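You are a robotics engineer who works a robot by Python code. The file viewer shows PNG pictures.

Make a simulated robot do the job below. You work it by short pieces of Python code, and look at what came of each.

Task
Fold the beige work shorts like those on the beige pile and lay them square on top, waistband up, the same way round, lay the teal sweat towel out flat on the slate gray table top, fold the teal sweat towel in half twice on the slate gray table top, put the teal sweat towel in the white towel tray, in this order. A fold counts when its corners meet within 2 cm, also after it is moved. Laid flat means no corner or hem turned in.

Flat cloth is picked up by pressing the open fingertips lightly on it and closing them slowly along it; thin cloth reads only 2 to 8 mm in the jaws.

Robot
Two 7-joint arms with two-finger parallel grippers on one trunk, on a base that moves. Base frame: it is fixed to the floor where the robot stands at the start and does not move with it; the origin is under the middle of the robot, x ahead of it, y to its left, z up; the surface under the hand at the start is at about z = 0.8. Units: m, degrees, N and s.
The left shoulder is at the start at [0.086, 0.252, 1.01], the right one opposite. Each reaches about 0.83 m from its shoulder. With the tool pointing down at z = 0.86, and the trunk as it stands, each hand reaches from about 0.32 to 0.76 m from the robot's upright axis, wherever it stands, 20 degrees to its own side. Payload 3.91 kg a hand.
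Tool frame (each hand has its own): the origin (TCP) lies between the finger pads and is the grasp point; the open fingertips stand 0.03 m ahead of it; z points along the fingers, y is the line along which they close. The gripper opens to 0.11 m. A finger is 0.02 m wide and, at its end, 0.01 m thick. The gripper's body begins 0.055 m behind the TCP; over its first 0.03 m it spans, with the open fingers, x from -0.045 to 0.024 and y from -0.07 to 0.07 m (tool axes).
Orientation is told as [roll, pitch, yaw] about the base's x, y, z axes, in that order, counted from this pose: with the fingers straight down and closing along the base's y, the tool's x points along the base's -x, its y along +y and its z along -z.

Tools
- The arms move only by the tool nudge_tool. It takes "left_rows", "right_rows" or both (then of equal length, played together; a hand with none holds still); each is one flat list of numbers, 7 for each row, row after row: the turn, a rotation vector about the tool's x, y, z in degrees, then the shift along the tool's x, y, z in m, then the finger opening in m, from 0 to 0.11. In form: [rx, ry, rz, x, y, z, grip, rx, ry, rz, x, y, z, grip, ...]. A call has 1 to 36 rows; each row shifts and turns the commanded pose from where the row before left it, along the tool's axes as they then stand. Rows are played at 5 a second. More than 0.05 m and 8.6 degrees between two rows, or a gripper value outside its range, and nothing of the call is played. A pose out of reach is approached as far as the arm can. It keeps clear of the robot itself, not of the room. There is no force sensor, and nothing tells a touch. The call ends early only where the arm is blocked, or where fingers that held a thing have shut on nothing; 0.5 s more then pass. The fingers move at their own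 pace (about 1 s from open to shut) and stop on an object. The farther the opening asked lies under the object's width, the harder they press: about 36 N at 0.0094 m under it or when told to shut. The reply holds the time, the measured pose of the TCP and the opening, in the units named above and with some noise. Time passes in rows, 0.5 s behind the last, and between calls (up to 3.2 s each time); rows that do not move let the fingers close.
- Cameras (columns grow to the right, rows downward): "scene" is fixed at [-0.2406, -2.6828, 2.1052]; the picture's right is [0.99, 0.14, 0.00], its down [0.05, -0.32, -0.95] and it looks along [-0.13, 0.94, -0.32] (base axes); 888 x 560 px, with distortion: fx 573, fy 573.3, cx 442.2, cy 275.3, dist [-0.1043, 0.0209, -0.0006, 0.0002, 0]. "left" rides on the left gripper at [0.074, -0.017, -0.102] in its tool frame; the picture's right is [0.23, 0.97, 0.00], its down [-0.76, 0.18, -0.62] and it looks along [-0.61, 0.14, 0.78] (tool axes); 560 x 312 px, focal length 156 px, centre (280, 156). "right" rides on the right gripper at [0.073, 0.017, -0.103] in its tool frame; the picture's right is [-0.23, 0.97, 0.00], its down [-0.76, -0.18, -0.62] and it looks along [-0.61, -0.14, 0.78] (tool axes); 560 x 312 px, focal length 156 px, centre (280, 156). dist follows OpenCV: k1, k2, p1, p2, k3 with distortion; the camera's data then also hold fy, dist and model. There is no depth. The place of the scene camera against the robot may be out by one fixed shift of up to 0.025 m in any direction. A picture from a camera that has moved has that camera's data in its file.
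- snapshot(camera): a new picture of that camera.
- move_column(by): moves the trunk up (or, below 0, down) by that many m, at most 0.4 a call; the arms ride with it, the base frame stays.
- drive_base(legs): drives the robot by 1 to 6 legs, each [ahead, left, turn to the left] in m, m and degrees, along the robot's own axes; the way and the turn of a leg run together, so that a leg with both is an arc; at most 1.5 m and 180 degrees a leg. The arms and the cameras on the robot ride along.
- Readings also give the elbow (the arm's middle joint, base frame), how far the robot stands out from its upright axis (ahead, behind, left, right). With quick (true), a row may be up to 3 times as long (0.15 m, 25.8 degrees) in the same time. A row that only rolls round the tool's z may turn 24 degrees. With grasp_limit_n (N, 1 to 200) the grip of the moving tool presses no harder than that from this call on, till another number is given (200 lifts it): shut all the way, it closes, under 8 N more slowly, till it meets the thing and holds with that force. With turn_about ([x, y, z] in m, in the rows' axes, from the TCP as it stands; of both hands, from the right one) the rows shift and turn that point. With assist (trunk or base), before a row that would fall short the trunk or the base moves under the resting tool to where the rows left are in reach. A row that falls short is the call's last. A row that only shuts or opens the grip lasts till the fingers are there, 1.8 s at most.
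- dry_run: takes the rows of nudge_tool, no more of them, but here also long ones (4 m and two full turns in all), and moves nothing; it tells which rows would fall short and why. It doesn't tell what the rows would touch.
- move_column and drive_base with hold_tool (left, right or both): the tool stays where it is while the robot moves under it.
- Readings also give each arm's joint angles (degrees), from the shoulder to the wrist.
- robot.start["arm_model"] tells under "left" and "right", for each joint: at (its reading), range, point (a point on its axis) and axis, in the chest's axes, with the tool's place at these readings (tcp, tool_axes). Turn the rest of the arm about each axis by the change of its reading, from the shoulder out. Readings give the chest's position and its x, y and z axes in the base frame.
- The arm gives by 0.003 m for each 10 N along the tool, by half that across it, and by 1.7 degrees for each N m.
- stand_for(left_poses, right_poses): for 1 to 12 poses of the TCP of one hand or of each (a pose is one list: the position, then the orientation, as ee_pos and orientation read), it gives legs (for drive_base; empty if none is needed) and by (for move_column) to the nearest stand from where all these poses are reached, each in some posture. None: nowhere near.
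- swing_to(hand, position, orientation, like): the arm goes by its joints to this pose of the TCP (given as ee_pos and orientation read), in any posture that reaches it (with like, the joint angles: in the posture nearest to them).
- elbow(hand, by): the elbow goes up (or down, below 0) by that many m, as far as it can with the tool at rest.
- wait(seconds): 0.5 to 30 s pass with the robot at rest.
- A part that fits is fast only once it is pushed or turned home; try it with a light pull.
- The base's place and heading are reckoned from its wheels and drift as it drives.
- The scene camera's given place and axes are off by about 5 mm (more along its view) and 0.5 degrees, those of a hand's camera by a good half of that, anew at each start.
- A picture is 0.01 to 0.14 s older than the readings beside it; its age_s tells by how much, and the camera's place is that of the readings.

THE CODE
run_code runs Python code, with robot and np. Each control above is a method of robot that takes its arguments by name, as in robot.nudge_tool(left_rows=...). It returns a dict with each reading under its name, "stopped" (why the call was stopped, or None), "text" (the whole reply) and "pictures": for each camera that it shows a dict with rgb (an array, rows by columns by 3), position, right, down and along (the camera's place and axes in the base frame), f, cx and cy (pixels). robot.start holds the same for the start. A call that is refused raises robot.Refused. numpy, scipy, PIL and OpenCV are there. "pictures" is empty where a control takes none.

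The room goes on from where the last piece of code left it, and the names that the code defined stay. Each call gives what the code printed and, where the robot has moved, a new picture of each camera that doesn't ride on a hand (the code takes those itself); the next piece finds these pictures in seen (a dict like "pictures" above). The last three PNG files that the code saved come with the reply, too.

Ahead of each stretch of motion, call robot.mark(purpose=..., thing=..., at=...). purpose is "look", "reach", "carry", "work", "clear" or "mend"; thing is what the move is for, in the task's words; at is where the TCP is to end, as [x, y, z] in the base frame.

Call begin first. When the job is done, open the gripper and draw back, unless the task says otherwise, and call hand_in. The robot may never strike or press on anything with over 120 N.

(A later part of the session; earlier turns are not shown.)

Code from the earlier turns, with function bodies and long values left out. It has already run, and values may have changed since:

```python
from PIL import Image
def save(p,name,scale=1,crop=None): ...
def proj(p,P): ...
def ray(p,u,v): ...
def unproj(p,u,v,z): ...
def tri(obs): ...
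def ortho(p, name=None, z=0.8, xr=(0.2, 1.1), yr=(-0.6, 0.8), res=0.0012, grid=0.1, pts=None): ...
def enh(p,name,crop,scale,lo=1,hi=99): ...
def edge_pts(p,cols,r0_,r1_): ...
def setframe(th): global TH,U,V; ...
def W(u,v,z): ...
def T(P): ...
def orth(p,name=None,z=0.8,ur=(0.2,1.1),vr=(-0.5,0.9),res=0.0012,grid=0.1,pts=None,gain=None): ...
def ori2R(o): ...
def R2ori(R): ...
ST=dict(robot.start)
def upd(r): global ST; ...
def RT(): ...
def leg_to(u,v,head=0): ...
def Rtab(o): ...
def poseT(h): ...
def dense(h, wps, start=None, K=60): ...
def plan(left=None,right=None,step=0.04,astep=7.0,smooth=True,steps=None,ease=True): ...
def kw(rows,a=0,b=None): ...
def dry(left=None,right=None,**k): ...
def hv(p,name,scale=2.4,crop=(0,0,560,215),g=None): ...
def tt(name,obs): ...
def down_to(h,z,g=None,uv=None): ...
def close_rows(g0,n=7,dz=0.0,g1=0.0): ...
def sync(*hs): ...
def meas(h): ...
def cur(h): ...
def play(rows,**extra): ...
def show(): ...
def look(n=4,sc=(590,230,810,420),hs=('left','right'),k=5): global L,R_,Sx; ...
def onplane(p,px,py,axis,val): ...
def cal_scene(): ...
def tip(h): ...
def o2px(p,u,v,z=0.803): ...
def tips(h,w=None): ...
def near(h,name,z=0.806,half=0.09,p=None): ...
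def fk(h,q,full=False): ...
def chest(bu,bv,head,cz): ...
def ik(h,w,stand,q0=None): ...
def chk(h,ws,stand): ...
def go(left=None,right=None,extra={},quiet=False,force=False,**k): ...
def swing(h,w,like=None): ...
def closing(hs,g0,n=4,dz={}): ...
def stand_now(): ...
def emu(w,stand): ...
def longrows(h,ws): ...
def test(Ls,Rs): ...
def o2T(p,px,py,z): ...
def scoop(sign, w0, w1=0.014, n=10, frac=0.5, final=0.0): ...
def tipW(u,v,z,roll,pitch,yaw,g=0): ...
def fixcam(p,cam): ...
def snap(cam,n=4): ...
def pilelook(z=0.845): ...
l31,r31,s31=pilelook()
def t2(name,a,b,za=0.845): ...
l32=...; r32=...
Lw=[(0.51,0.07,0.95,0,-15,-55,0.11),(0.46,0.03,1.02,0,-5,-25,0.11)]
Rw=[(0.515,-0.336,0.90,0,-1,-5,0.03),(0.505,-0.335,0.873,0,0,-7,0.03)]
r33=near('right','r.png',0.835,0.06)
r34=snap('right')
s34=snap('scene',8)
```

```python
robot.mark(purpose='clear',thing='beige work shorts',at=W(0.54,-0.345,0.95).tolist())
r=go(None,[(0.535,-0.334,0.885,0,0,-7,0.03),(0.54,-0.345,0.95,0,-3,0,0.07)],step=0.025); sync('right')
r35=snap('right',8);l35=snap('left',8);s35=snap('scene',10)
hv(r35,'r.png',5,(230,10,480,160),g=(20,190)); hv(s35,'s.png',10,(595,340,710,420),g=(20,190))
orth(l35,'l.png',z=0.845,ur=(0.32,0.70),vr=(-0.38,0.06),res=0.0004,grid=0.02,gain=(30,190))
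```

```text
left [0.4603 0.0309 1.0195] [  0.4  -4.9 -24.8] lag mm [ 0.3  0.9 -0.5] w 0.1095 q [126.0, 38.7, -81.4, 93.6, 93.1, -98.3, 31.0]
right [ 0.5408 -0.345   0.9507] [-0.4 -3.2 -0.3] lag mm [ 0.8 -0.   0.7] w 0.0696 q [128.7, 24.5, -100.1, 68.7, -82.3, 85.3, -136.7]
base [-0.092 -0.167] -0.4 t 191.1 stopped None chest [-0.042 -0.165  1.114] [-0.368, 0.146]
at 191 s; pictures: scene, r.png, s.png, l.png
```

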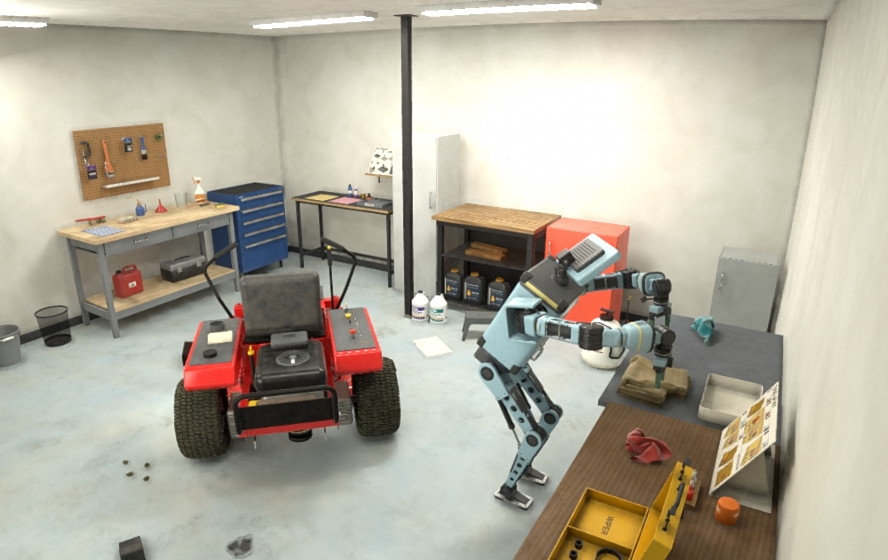

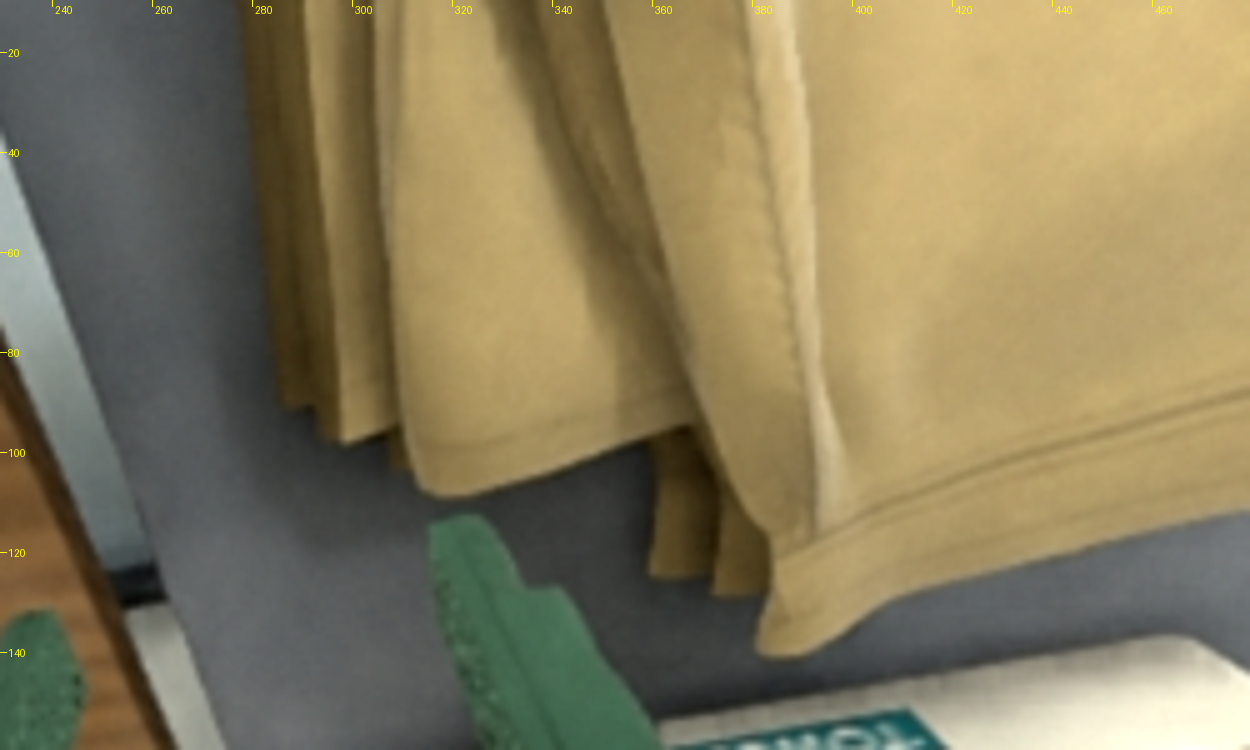

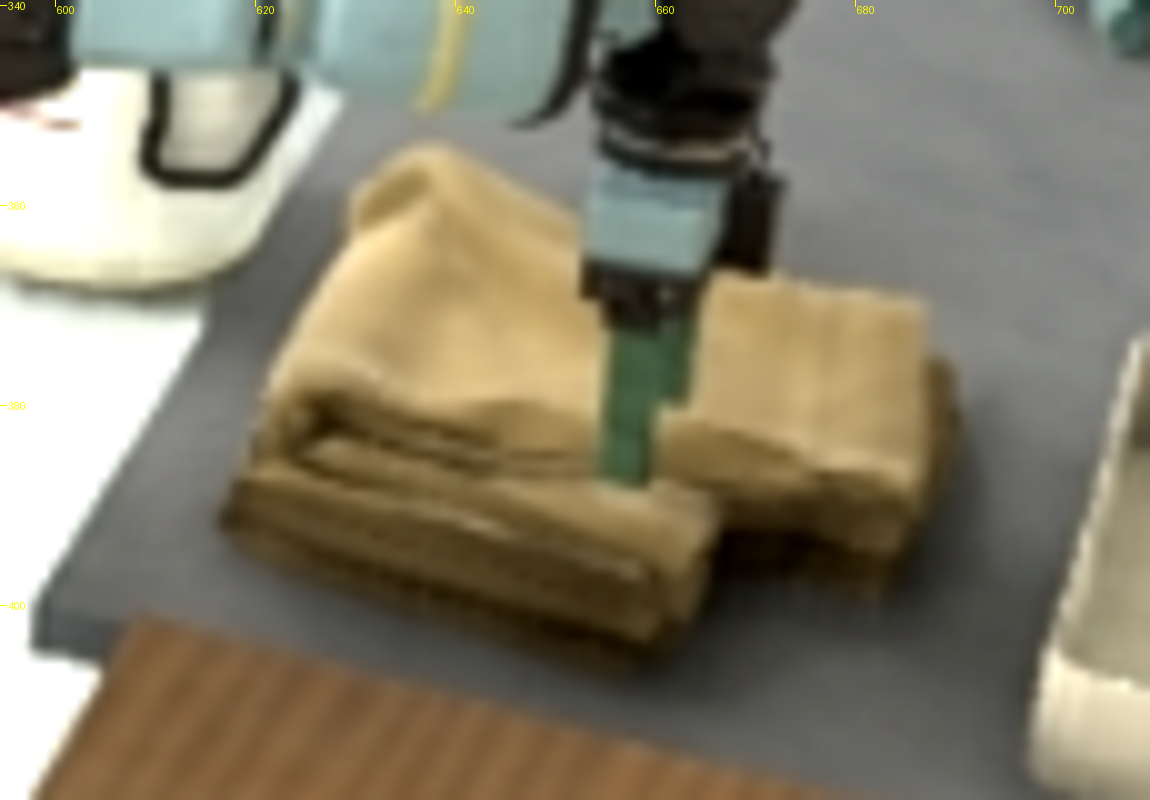

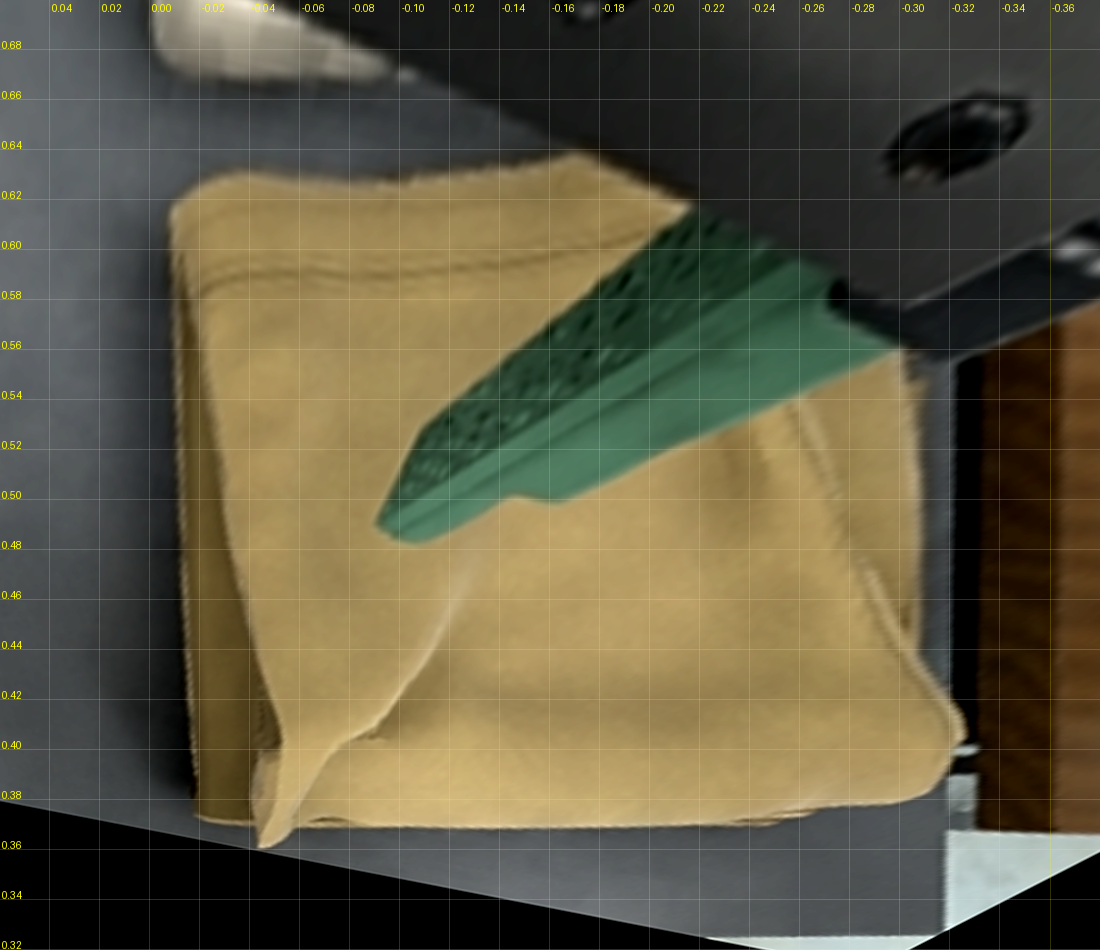

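```python
for z in(0.833,0.838,0.843):
    a=o2T(r35,298,98,z); b=o2T(r35,314,107.5,z); print(z,'lower',a,'upper',b,np.linalg.norm(a-b).round(4),'upper hem at waist edge',o2T(r35,367,94.5,z))
tt('upper',[(r35,317,108.5),(r34,327,156)]); tt('lower',[(r35,298,98),(r34,293,137.5)]);tt('lower s',[(r35,298,98),(s35,659,396.5)])
tt('waist R',[(r35,386,141),(r34,425,184),(r32,372,140)])
tt('pile wR',[(r35,372.5,128.5),(r34,402,163),(r32,357.5,128)])
tt('pile wR low',[(r35,359.5,125),(r34,382.5,157.5),(r32,346,124)])
tt('pile hem2',[(r35,293.5,97.5),(r32,281,90),(r34,288.5,137)])
tt('pile hem3',[(r35,286,91),(r32,274,83),(r34,279,127)])
```

```text
0.833 lower [ 0.55   -0.3204  0.833 ] upper [ 0.5691 -0.3     0.833 ] 0.0279 upper hem at waist edge [ 0.5673 -0.2273  0.833 ]
0.838 lower [ 0.5479 -0.3206  0.838 ] upper [ 0.5666 -0.3006  0.838 ] 0.0274 upper hem at waist edge [ 0.5648 -0.2296  0.838 ]
0.843 lower [ 0.5459 -0.3208  0.843 ] upper [ 0.5642 -0.3012  0.843 ] 0.0268 upper hem at waist edge [ 0.5624 -0.2319  0.843 ]
upper [ 0.5583 -0.2977  0.8604] [0.0022, 0.0022]
lower [ 0.5512 -0.3212  0.8282] [0.0011, 0.0011]
lower s [ 0.5465 -0.3201  0.8484] [0.0027, 0.0027]
waist R [ 0.6355 -0.2006  0.8578] [0.0009, 0.0023, 0.0032]
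pile wR [ 0.6328 -0.2073  0.8251] [0.0002, 0.0002, 0.0]
pile wR low [ 0.6331 -0.2213  0.8083] [0.0004, 0.0003, 0.0005]
pile hem2 [ 0.5513 -0.3265  0.8238] [0.0003, 0.0003, 0.0005]
pile hem3 [ 0.5474 -0.3359  0.8024] [0.0002, 0.0004, 0.0006]
at 191 s; pictures: none, as the robot has not moved
```

```python
robot.mark(purpose='mend',thing='beige work shorts',at=W(0.540,-0.291,0.871).tolist())
r=go(None,[(0.540,-0.296,0.905,0,0,-3,0.038),(0.540,-0.291,0.872,0,0,-3,0.038)],steps=[0.03,0.015])
r36=snap('right',6); hv(r36,'r.png',5,(190,40,430,190),g=(20,190))
```

```text
left [0.4603 0.0307 1.0196] [  0.4  -4.9 -24.8] lag mm [ 0.3  0.7 -0.4] w 0.1095 q [126.0, 38.7, -81.4, 93.6, 93.1, -98.3, 31.0]
right [ 0.5401 -0.2908  0.872 ] [ 0.3 -0.2 -3.1] lag mm [0.1 0.2 0. ] w 0.0385 q [120.8, 16.1, -101.1, 61.5, -83.7, 80.8, -132.4]
base [-0.092 -0.167] -0.4 t 192.4 stopped None chest [-0.042 -0.166  1.114] [-0.368, 0.146]
at 192 s; pictures: scene, r.png
```

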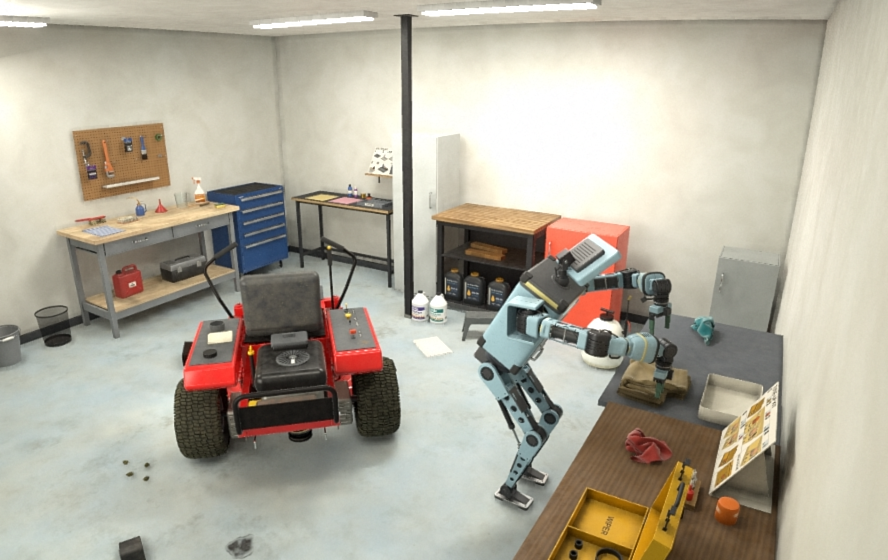

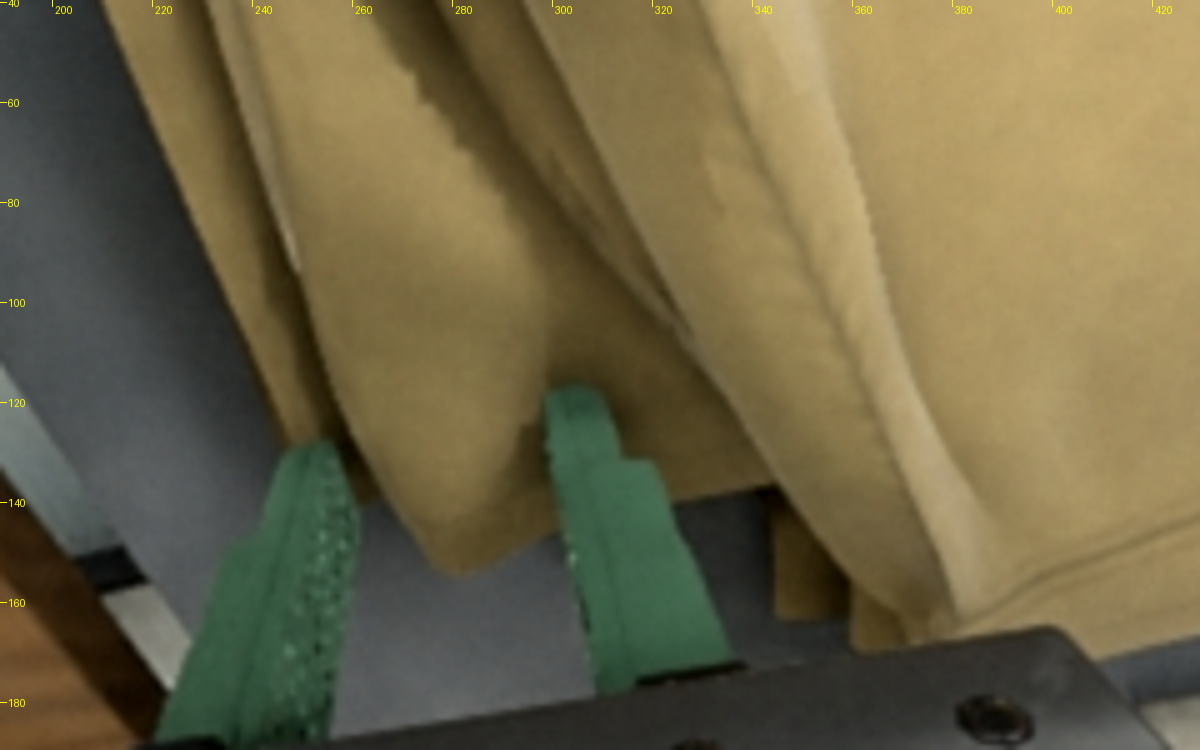

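```python
play({'right':np.array([[0,0,0,0,0,0.0007,0.028],[0,0,0,0,0,0.0003,0.018],[0,0,0,0,0,0,0.0]],float)}); show()
r37=snap('right',6); hv(r37,'r.png',5,(190,40,430,190),g=(20,190))
```

```text
left [0.4602 0.0309 1.0195] [  0.4  -4.9 -24.8] lag mm [ 0.2  0.9 -0.5] w 0.1095 q [126.0, 38.7, -81.4, 93.6, 93.1, -98.3, 31.0]
right [ 0.54   -0.2903  0.8709] [ 0.4 -0.3 -3.1] lag mm [ 0.   0.7 -0.1] w 0.0028 q [120.6, 16.0, -101.0, 61.5, -83.8, 80.7, -132.4]
base [-0.092 -0.167] -0.4 t 203.0 stopped None chest [-0.042 -0.165  1.114] [-0.368, 0.146]
at 203 s; pictures: scene, r.png
```

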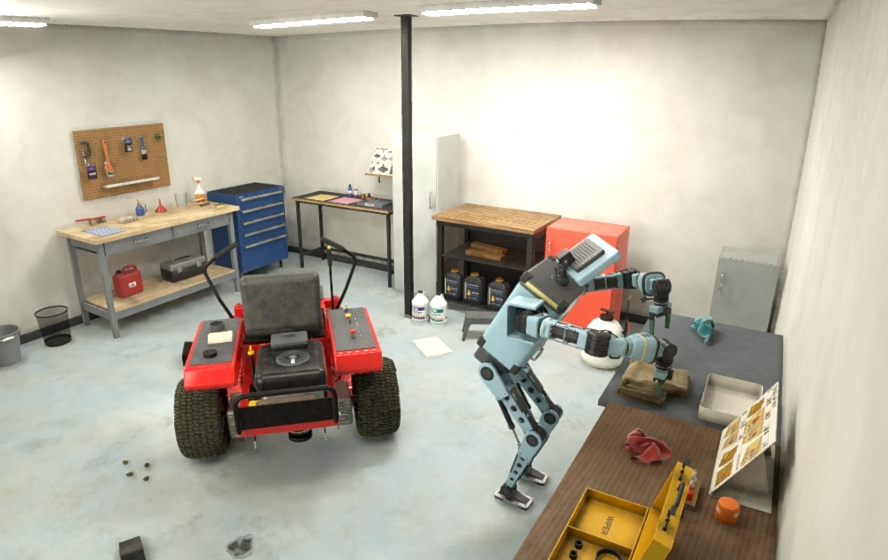

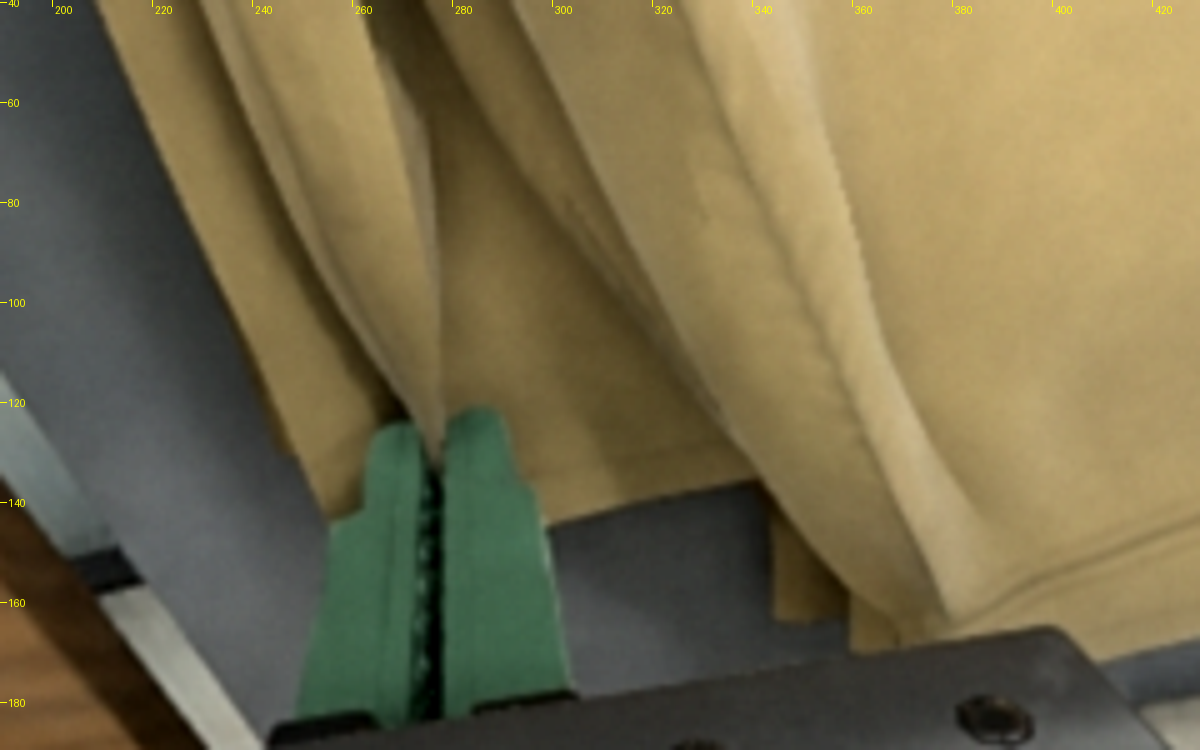

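```python
r=go(None,[(0.537,-0.297,0.876,0,0,-3,0),(0.533,-0.304,0.874,0,0,-3,0)],step=0.006,quiet=True)
robot.mark(purpose='clear',thing='beige work shorts',at=W(0.54,-0.345,0.95).tolist())
play({'right':np.array([[0,0,0,0,0,0,0.03]],float)})
r=go(None,[(0.533,-0.308,0.90,0,0,-3,0.04),(0.54,-0.345,0.95,0,-3,0,0.08)],step=0.025); sync('right')
r38=snap('right',8);l38=snap('left',8);s38=snap('scene',10)
hv(r38,'r.png',5,(230,10,480,160),g=(20,190)); hv(s38,'s.png',10,(595,340,710,420),g=(20,190))
orth(l38,'l.png',z=0.845,ur=(0.32,0.70),vr=(-0.38,0.06),res=0.0004,grid=0.02,gain=(30,190))
```

```text
left [0.4604 0.0309 1.0194] [  0.4  -4.9 -24.8] lag mm [ 0.4  0.9 -0.6] w 0.1095 q [126.1, 38.7, -81.4, 93.6, 93.2, -98.4, 31.0]
right [ 0.5399 -0.3451  0.9504] [ 0.2 -2.8 -0.1] lag mm [-0.1 -0.1  0.4] w 0.0794 q [128.8, 24.7, -100.1, 68.6, -81.6, 85.2, -137.2]
base [-0.092 -0.167] -0.4 t 205.9 stopped None chest [-0.042 -0.165  1.113] [-0.368, 0.146]
at 206 s; pictures: scene, r.png, s.png, l.png
```

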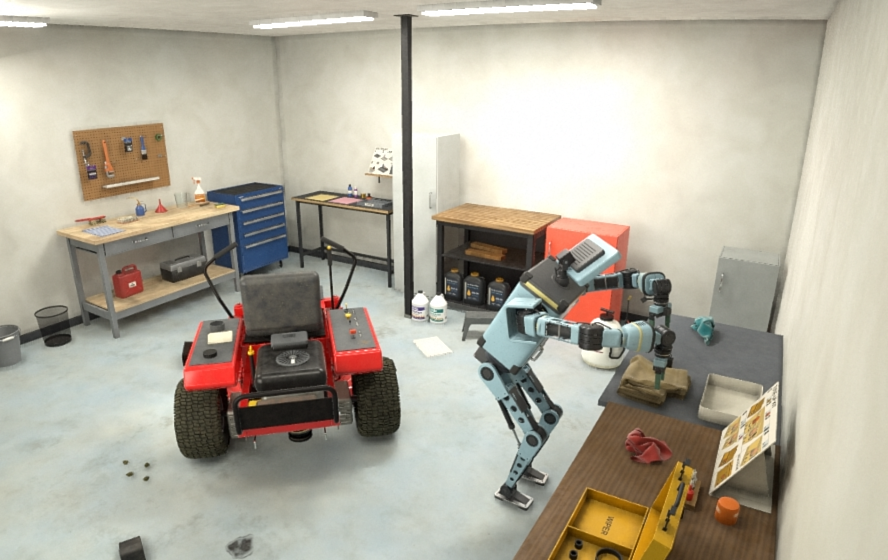

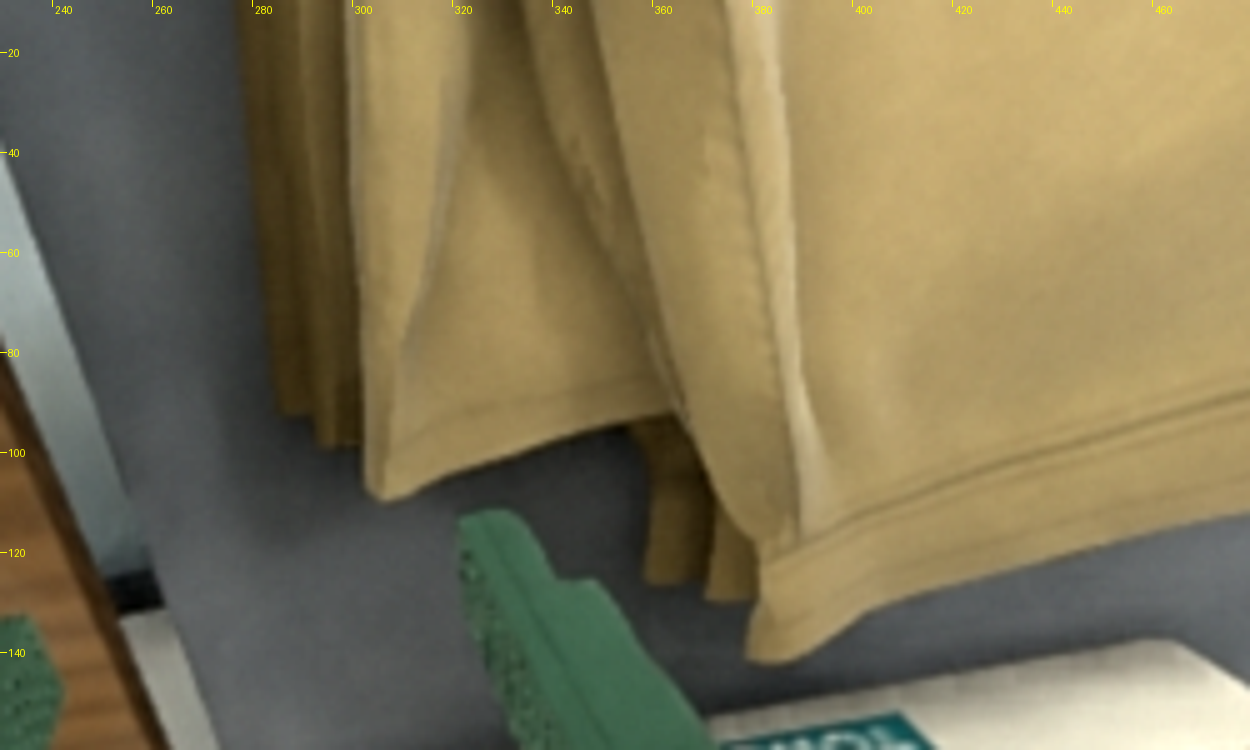

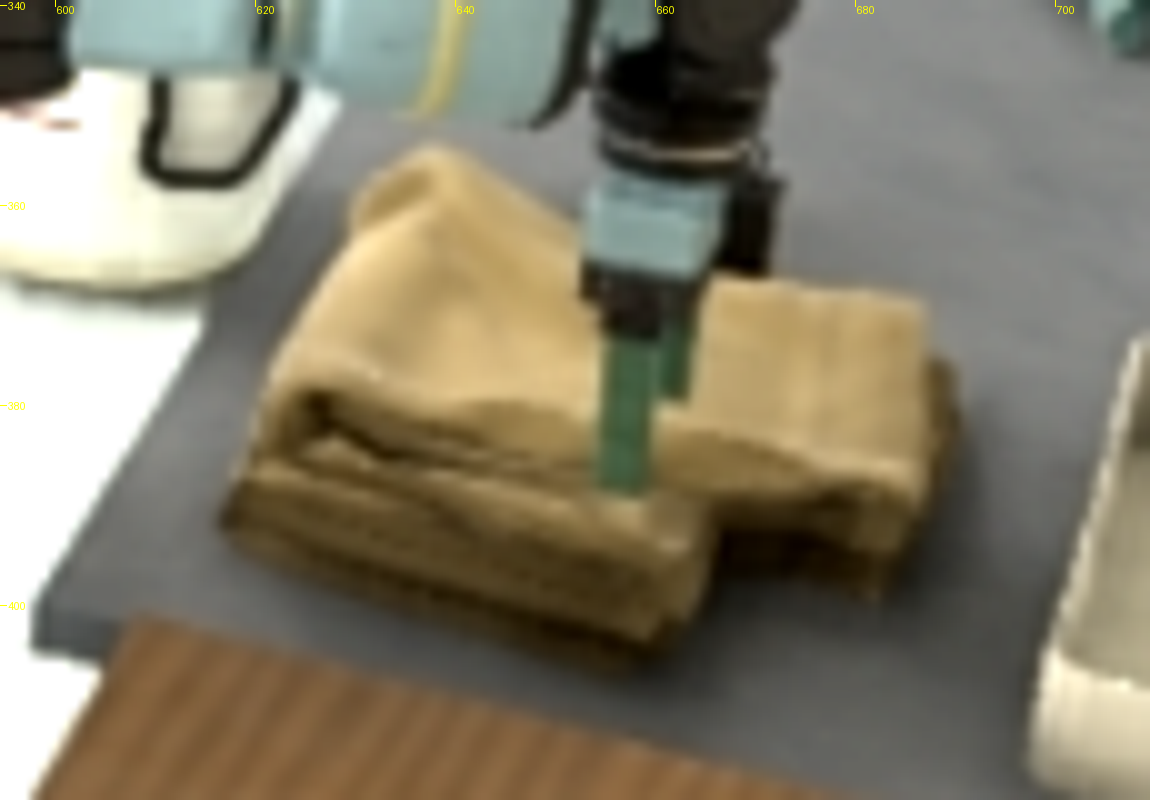

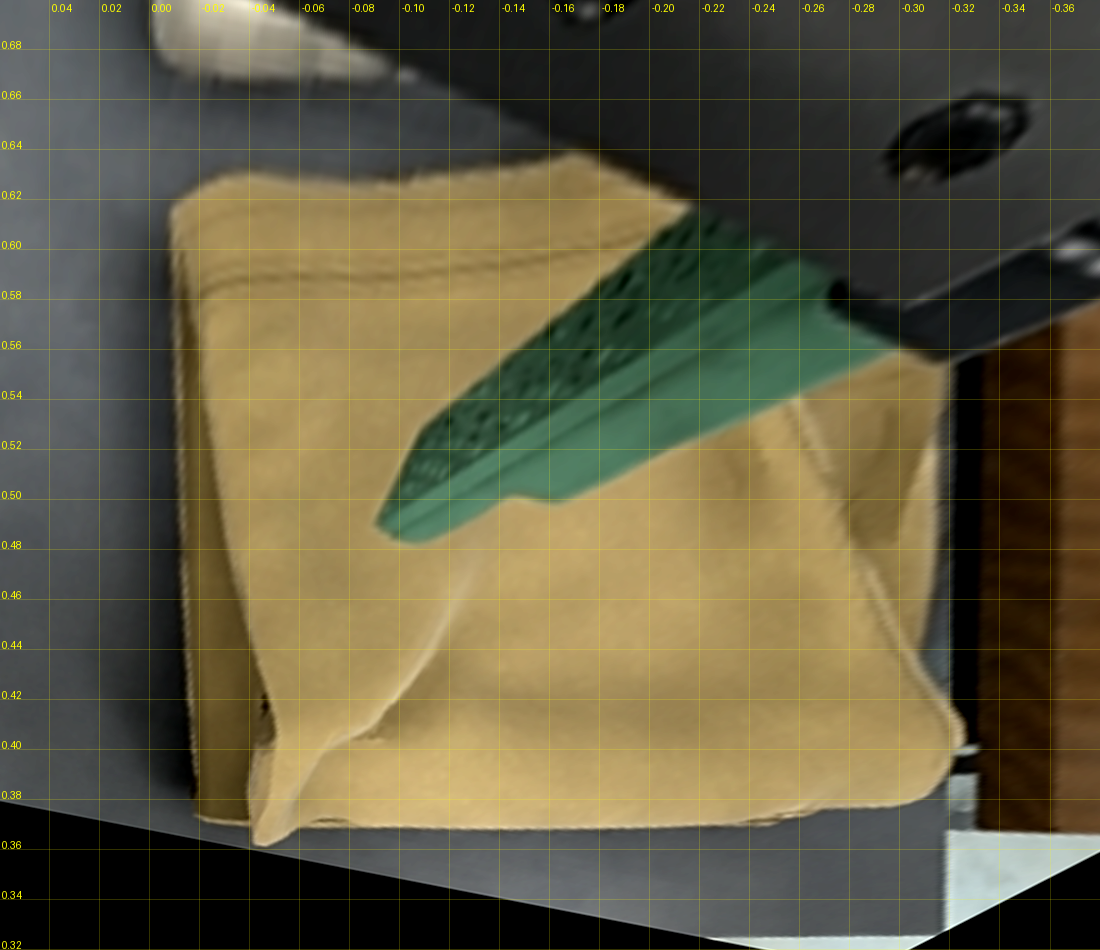

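```python
hv(r38,'r.png',12,(275,70,345,125),g=(10,150))
tt('upper top',[(r38,306.5,109.5),(s38,661.5,394)])
for z in(0.838,0.845,0.855): print(z,'lower',o2T(r38,299,99,z),'upper',o2T(r38,303.5,107,z))
tt('hump',[(l38,*o2px(l38,0.40,-0.052,0.845)),(s38,637.5,354.5)])
tt('hump2',[(l31,*o2px(l31,0.40,-0.045,0.845)),(r31,*o2px(r31,0.395,0.0,0.845))])
tt('tip',[(l31,*o2px(l31,0.359,-0.046,0.845)),(r31,*o2px(r31,0.353,-0.048,0.845))])
tt('bulge',[(l31,*o2px(l31,0.405,-0.307,0.845)),(r31,*o2px(r31,0.40,-0.279,0.845))])
hv(l32,'l.png',10,(190,110,325,165),g=(10,150))
```

```text
upper top [ 0.5557 -0.3119  0.8593] [0.0008, 0.0008]
0.838 lower [ 0.5479 -0.3185  0.838 ] upper [ 0.5606 -0.3139  0.838 ]
0.845 lower [ 0.545  -0.3188  0.845 ] upper [ 0.5574 -0.3145  0.845 ]
0.855 lower [ 0.5409 -0.3193  0.855 ] upper [ 0.5527 -0.3152  0.855 ]
hump [ 0.3933 -0.0379  0.8841] [0.0034, 0.0034]
hump2 [ 0.3915 -0.04    0.8835] [0.0009, 0.0009]
tip [ 0.356  -0.0464  0.8437] [0.0031, 0.0031]
bulge [ 0.3982 -0.2821  0.8701] [0.0014, 0.0014]
at 206 s; pictures: r.png, l.png
```

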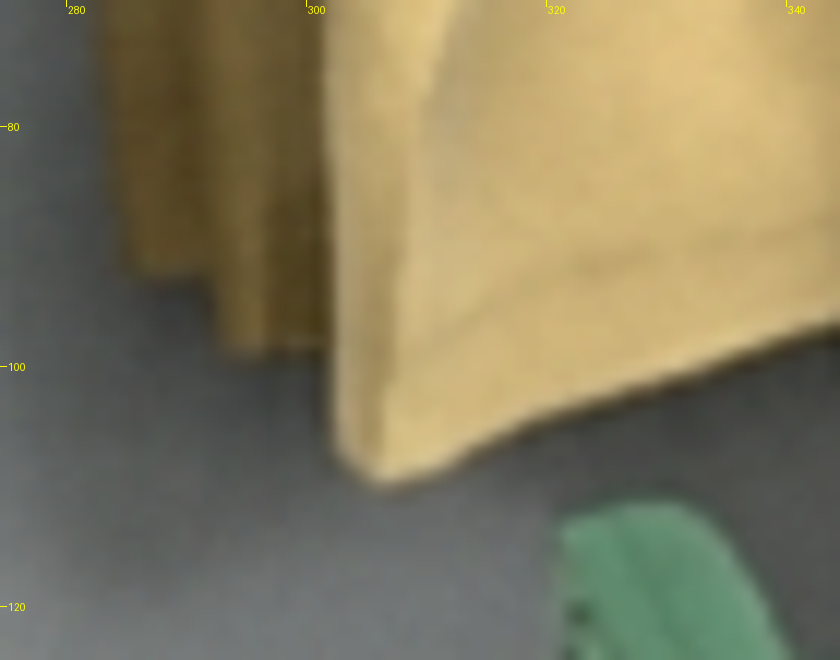

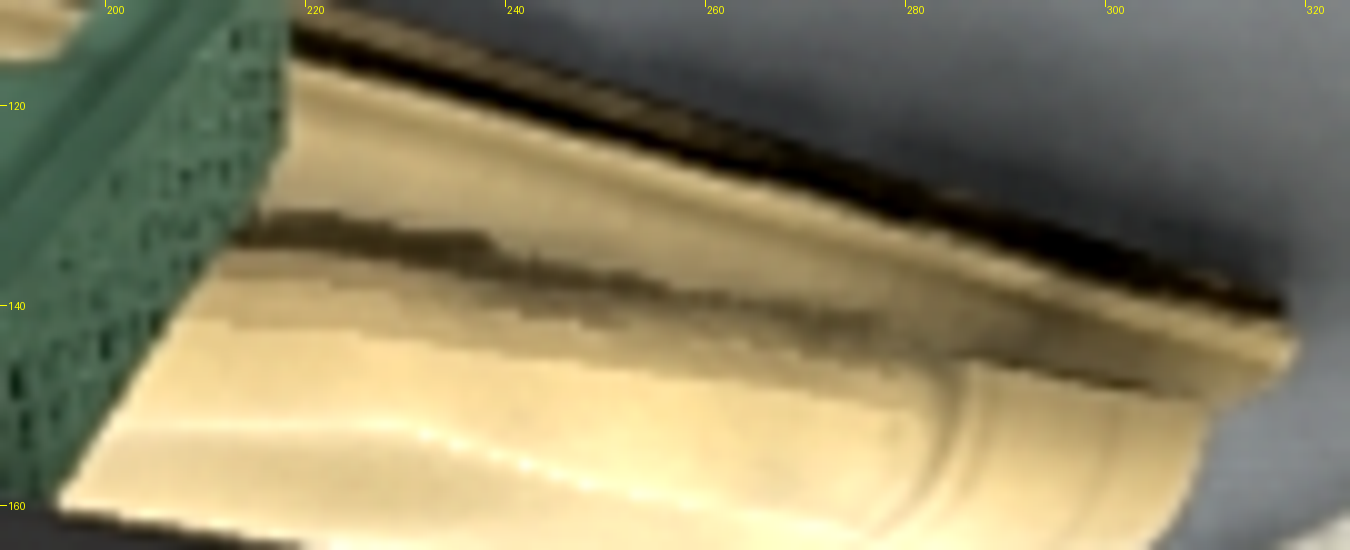

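```python
robot.mark(purpose='work',thing='beige work shorts',at=W(0.393,-0.036,0.886).tolist())
Lw=[(0.40,-0.05,0.945,0,0,0,0.012),(0.396,-0.052,0.915,0,0,0,0.012),(0.393,-0.038,0.884,0,0,0,0.012)]
Rw=[(0.543,-0.308,0.915,0,0,0,0.012),(0.543,-0.304,0.893,0,0,0,0.012),(0.542,-0.309,0.872,0,0,0,0.012)]
r=go(Lw,Rw,steps=[0.04,0.02,0.01])
robot.mark(purpose='clear',thing='beige work shorts',at=W(0.44,0.02,1.03).tolist())
Lw=[(0.393,-0.036,0.93,0,0,0,0.02),(0.44,0.02,1.03,0,-3,-10,0.11)]
Rw=[(0.542,-0.31,0.91,0,0,0,0.02),(0.53,-0.33,0.99,0,-3,0,0.11)]
r=go(Lw,Rw,steps=[0.025,0.04]); sync()
r39=snap('right',8);l39=snap('left',8);s39=snap('scene',10)
hv(r39,'r.png',5,(230,0,480,150),g=(20,190)); hv(s39,'s.png',10,(595,340,710,420),g=(20,190))
orth(l39,'l.png',z=0.845,ur=(0.32,0.70),vr=(-0.38,0.06),res=0.0004,grid=0.02,gain=(30,190))
```

```text
left [ 0.3922 -0.0367  0.8835] [0.  0.  0.2] lag mm [-0.8  1.3 -0.5] w 0.0123 q [113.8, 34.0, -88.6, 105.7, 85.2, -89.7, 72.1]
right [ 0.5422 -0.3091  0.8718] [ 0.1 -0.4  0.3] lag mm [ 0.2 -0.1 -0.2] w 0.0115 q [120.8, 18.0, -101.5, 62.1, -83.8, 80.5, -137.3]
base [-0.092 -0.167] -0.4 t 207.9 stopped None chest [-0.043 -0.166  1.115] [-0.368, 0.146]
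left [0.4405 0.0208 1.0298] [  0.3  -2.8 -10. ] lag mm [ 0.5  0.8 -0.2] w 0.1099 q [127.9, 37.9, -81.7, 96.1, 95.8, -101.0, 49.4]
right [ 0.5297 -0.3303  0.9891] [-0.2 -3.2  0.4] lag mm [-0.3 -0.3 -0.9] w 0.1099 q [132.3, 24.0, -98.7, 70.6, -80.3, 88.5, -134.9]
base [-0.092 -0.167] -0.4 t 210.3 stopped None chest [-0.042 -0.165  1.113] [-0.368, 0.146]
at 210 s; pictures: scene, r.png, s.png, l.png
```

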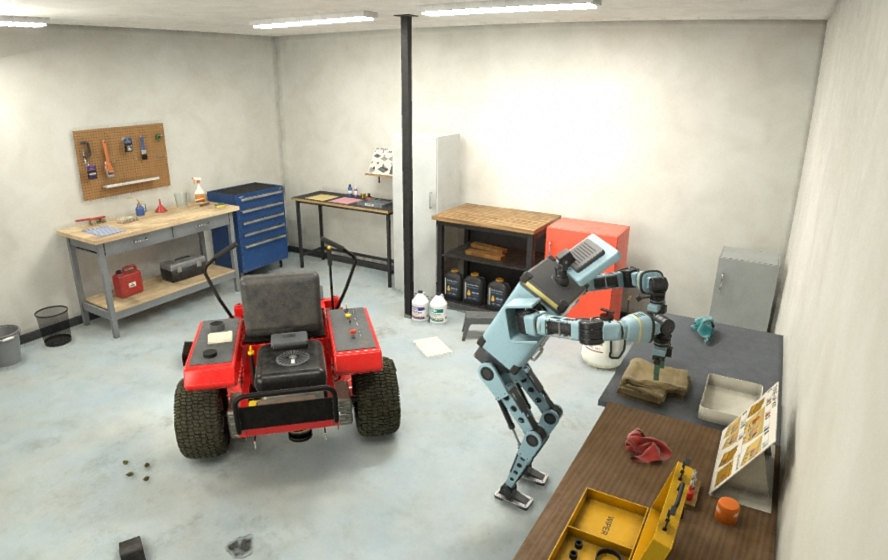

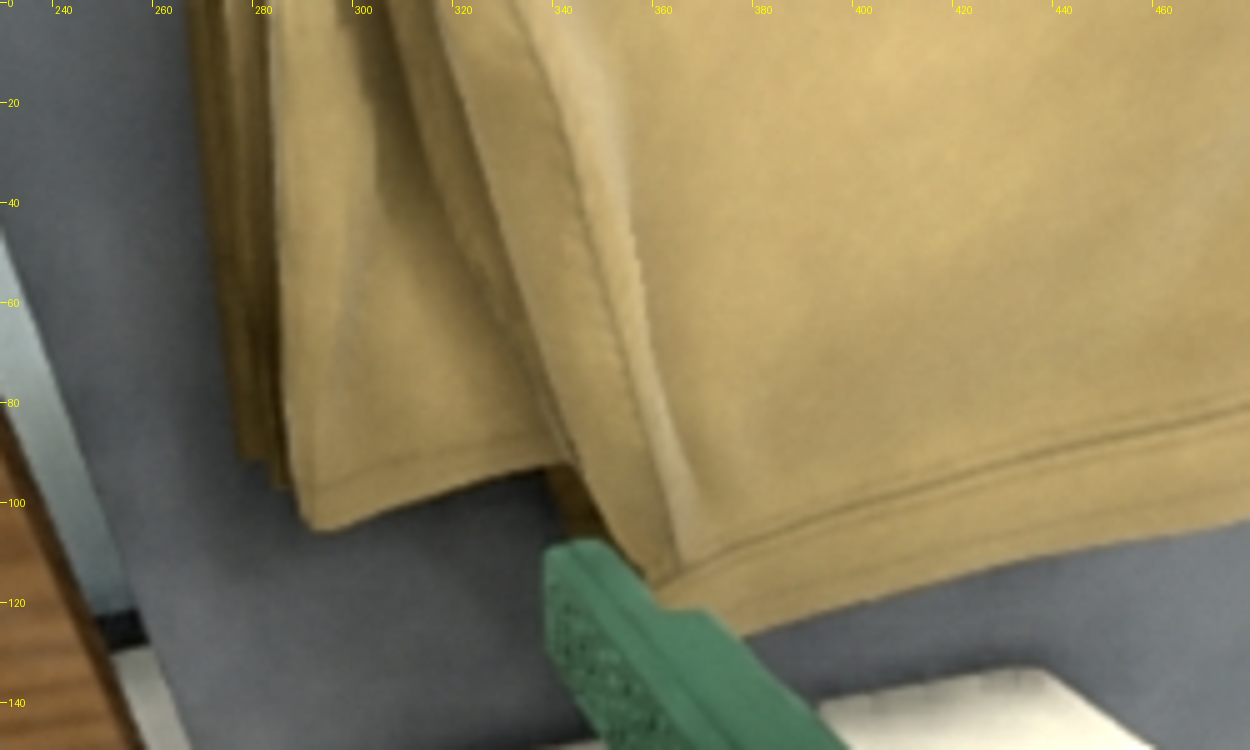

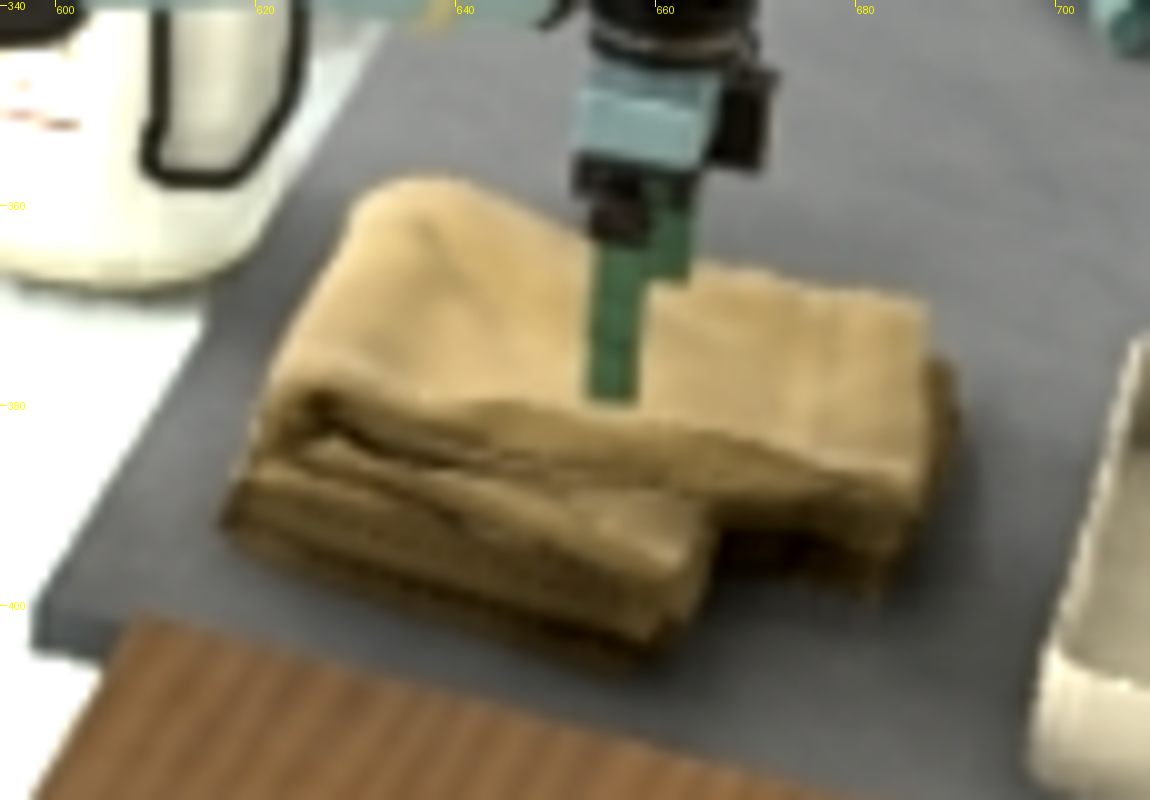

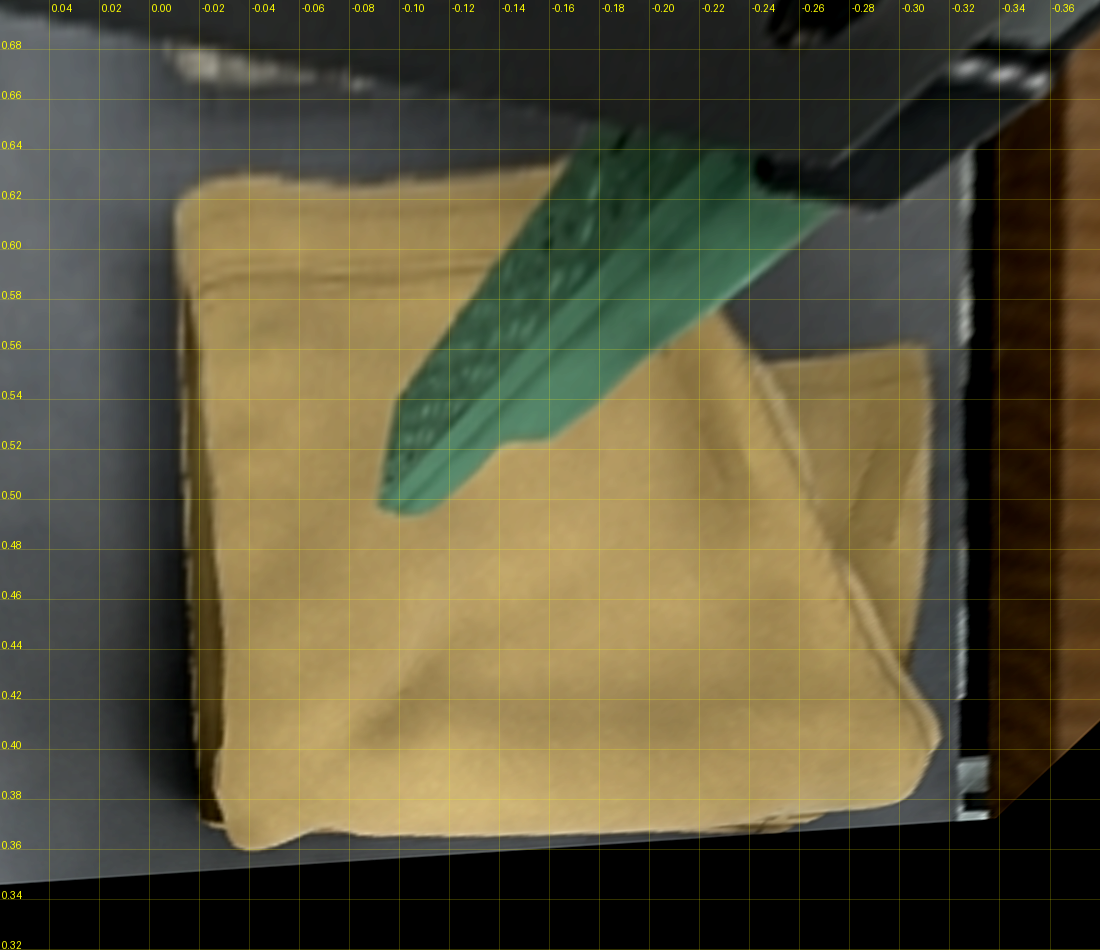

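```python
L,R,S=look()
```

```text
at 210 s; pictures: l.png, r.png, s.png
```

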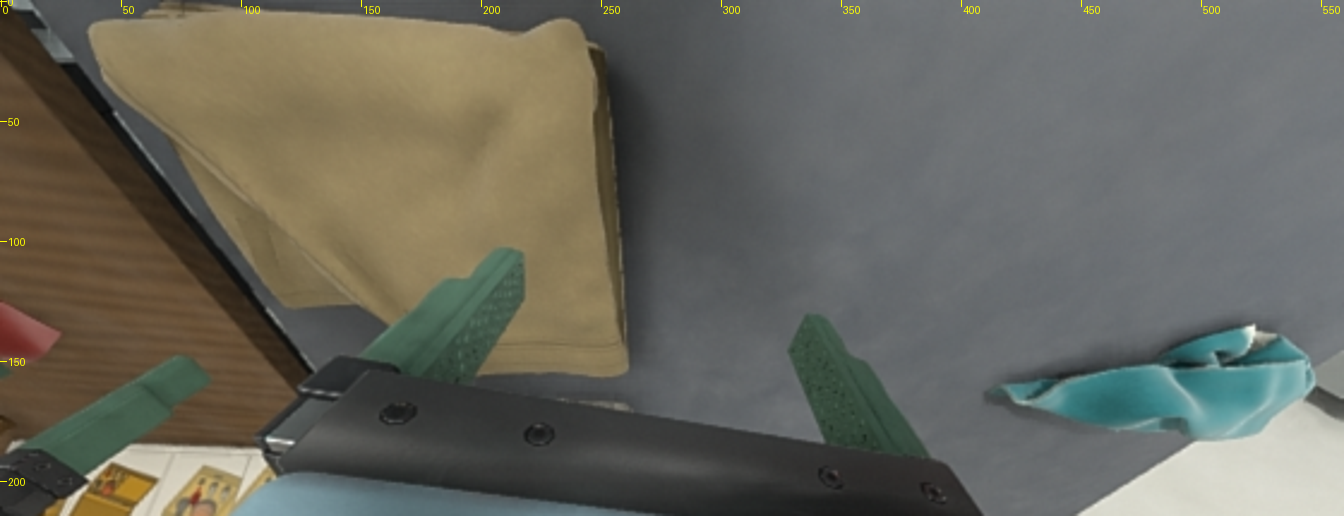

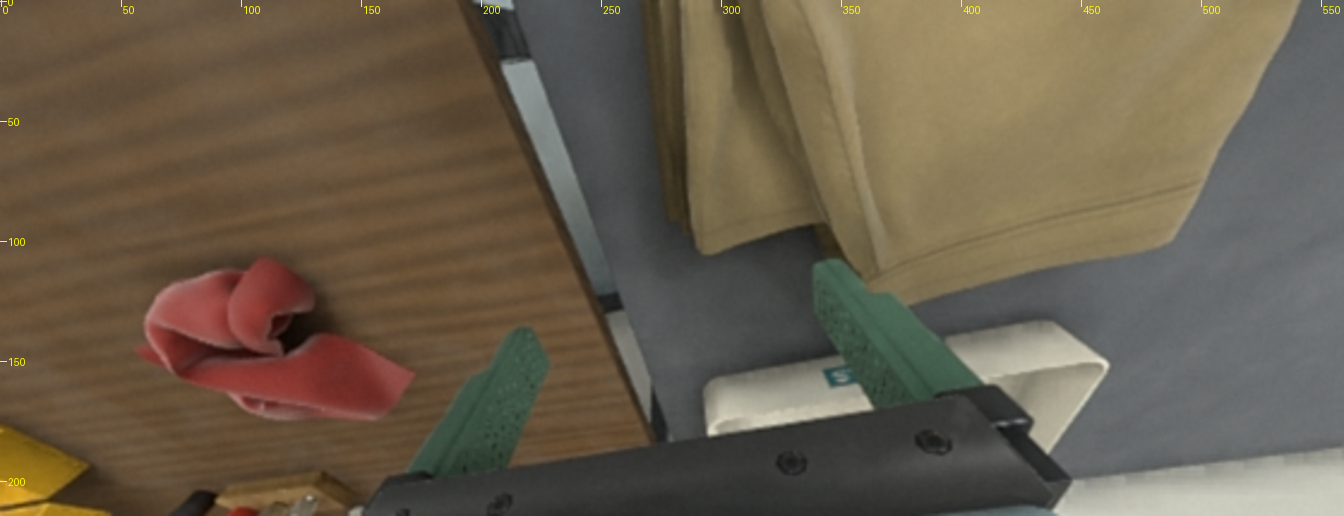

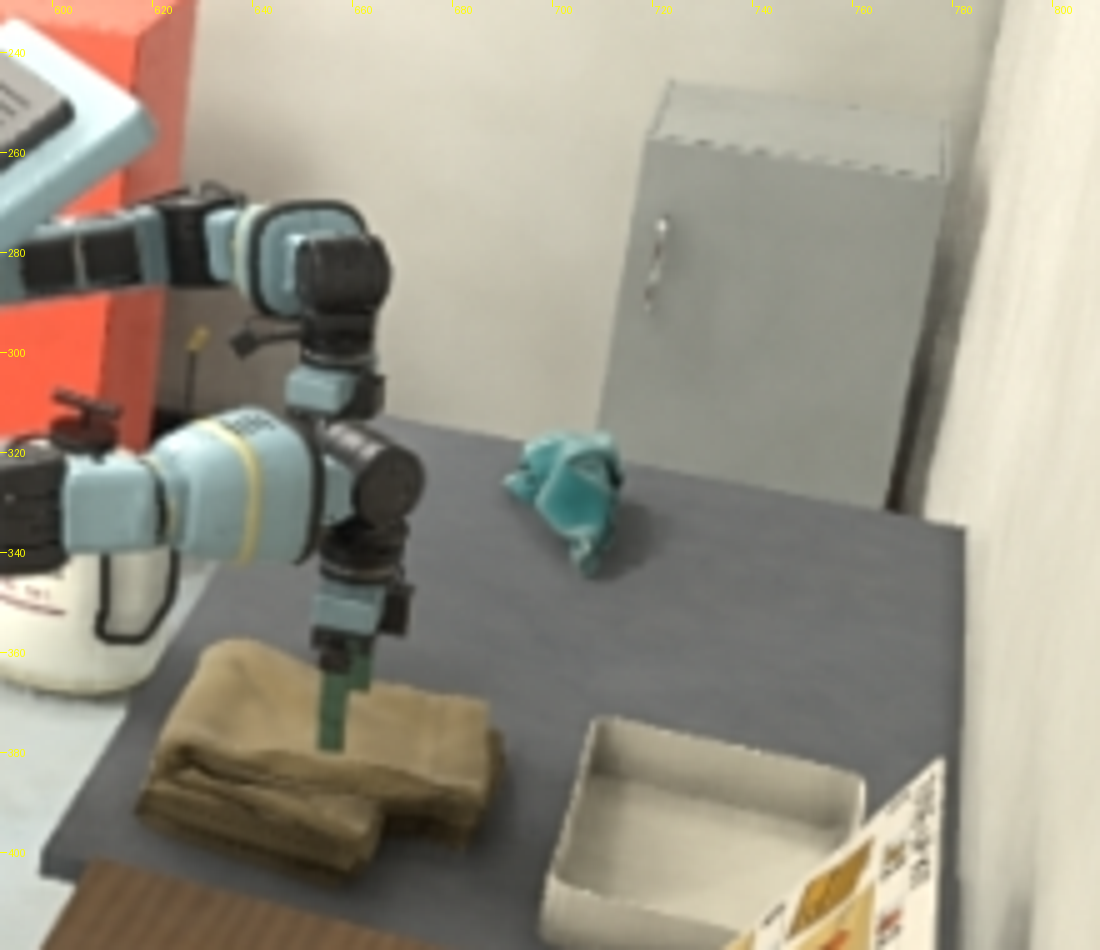

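```python
Image.fromarray(S['rgb']).resize((1776,1120),Image.BICUBIC).save('full.png')
orth(L,'ol.png',z=0.81,ur=(0.4,0.9),vr=(0.3,0.9),res=0.0006,grid=0.05)
hv(S,'s2.png',12,(675,300,745,360))
show(); print(ST['text'])
```

```text
left [0.4405 0.0208 1.0298] [  0.3  -2.8 -10. ] lag mm [0. 0. 0.] w 0.1099 q [127.9, 37.9, -81.7, 96.1, 95.8, -101.0, 49.4]
right [ 0.5297 -0.3303  0.9891] [-0.2 -3.2  0.4] lag mm [0. 0. 0.] w 0.1099 q [132.3, 24.0, -98.7, 70.6, -80.3, 88.5, -134.9]
base [-0.092 -0.167] -0.4 t 210.3 stopped None chest [-0.042 -0.165  1.113] [-0.368, 0.146]
time: 210.3
left_ee_pos: [0.4154, -0.1479, 1.0298]
left_orientation: [0.3, -2.8, -32.3]
left_gripper_width: 0.1099
left_joint angles: [127.9, 37.9, -81.7, 96.1, 95.8, -101.0, 49.4]
left_elbow: [0.3371, 0.1489, 1.1489]
right_ee_pos: [0.3647, -0.5066, 0.9891]
right_orientation: [-0.2, -3.2, -21.9]
right_gripper_width: 0.1099
right_joint angles: [132.3, 24.0, -98.7, 70.6, -80.3, 88.5, -134.9]
right_elbow: [0.0611, -0.595, 1.1689]
left joints allow a turn about the tool's z of: [220.0, -120.0]
right joints allow a turn about the tool's z of: [310.0, -30.0]
trunk travel left (down, up): [-0.368, 0.146]
robot x, y, heading: [-0.1486, -0.1195, -22.7]
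stands out: [0.67, 0.3, 0.5, 0.44]
chest position: [-0.1014, -0.1372, 1.1133]
chest axes: [[0.8029, -0.3355, -0.4927], [0.3856, 0.9227, 0.0001], [0.4546, -0.19, 0.8702]]
at 210 s; pictures: full.png, ol.png, s2.png
```

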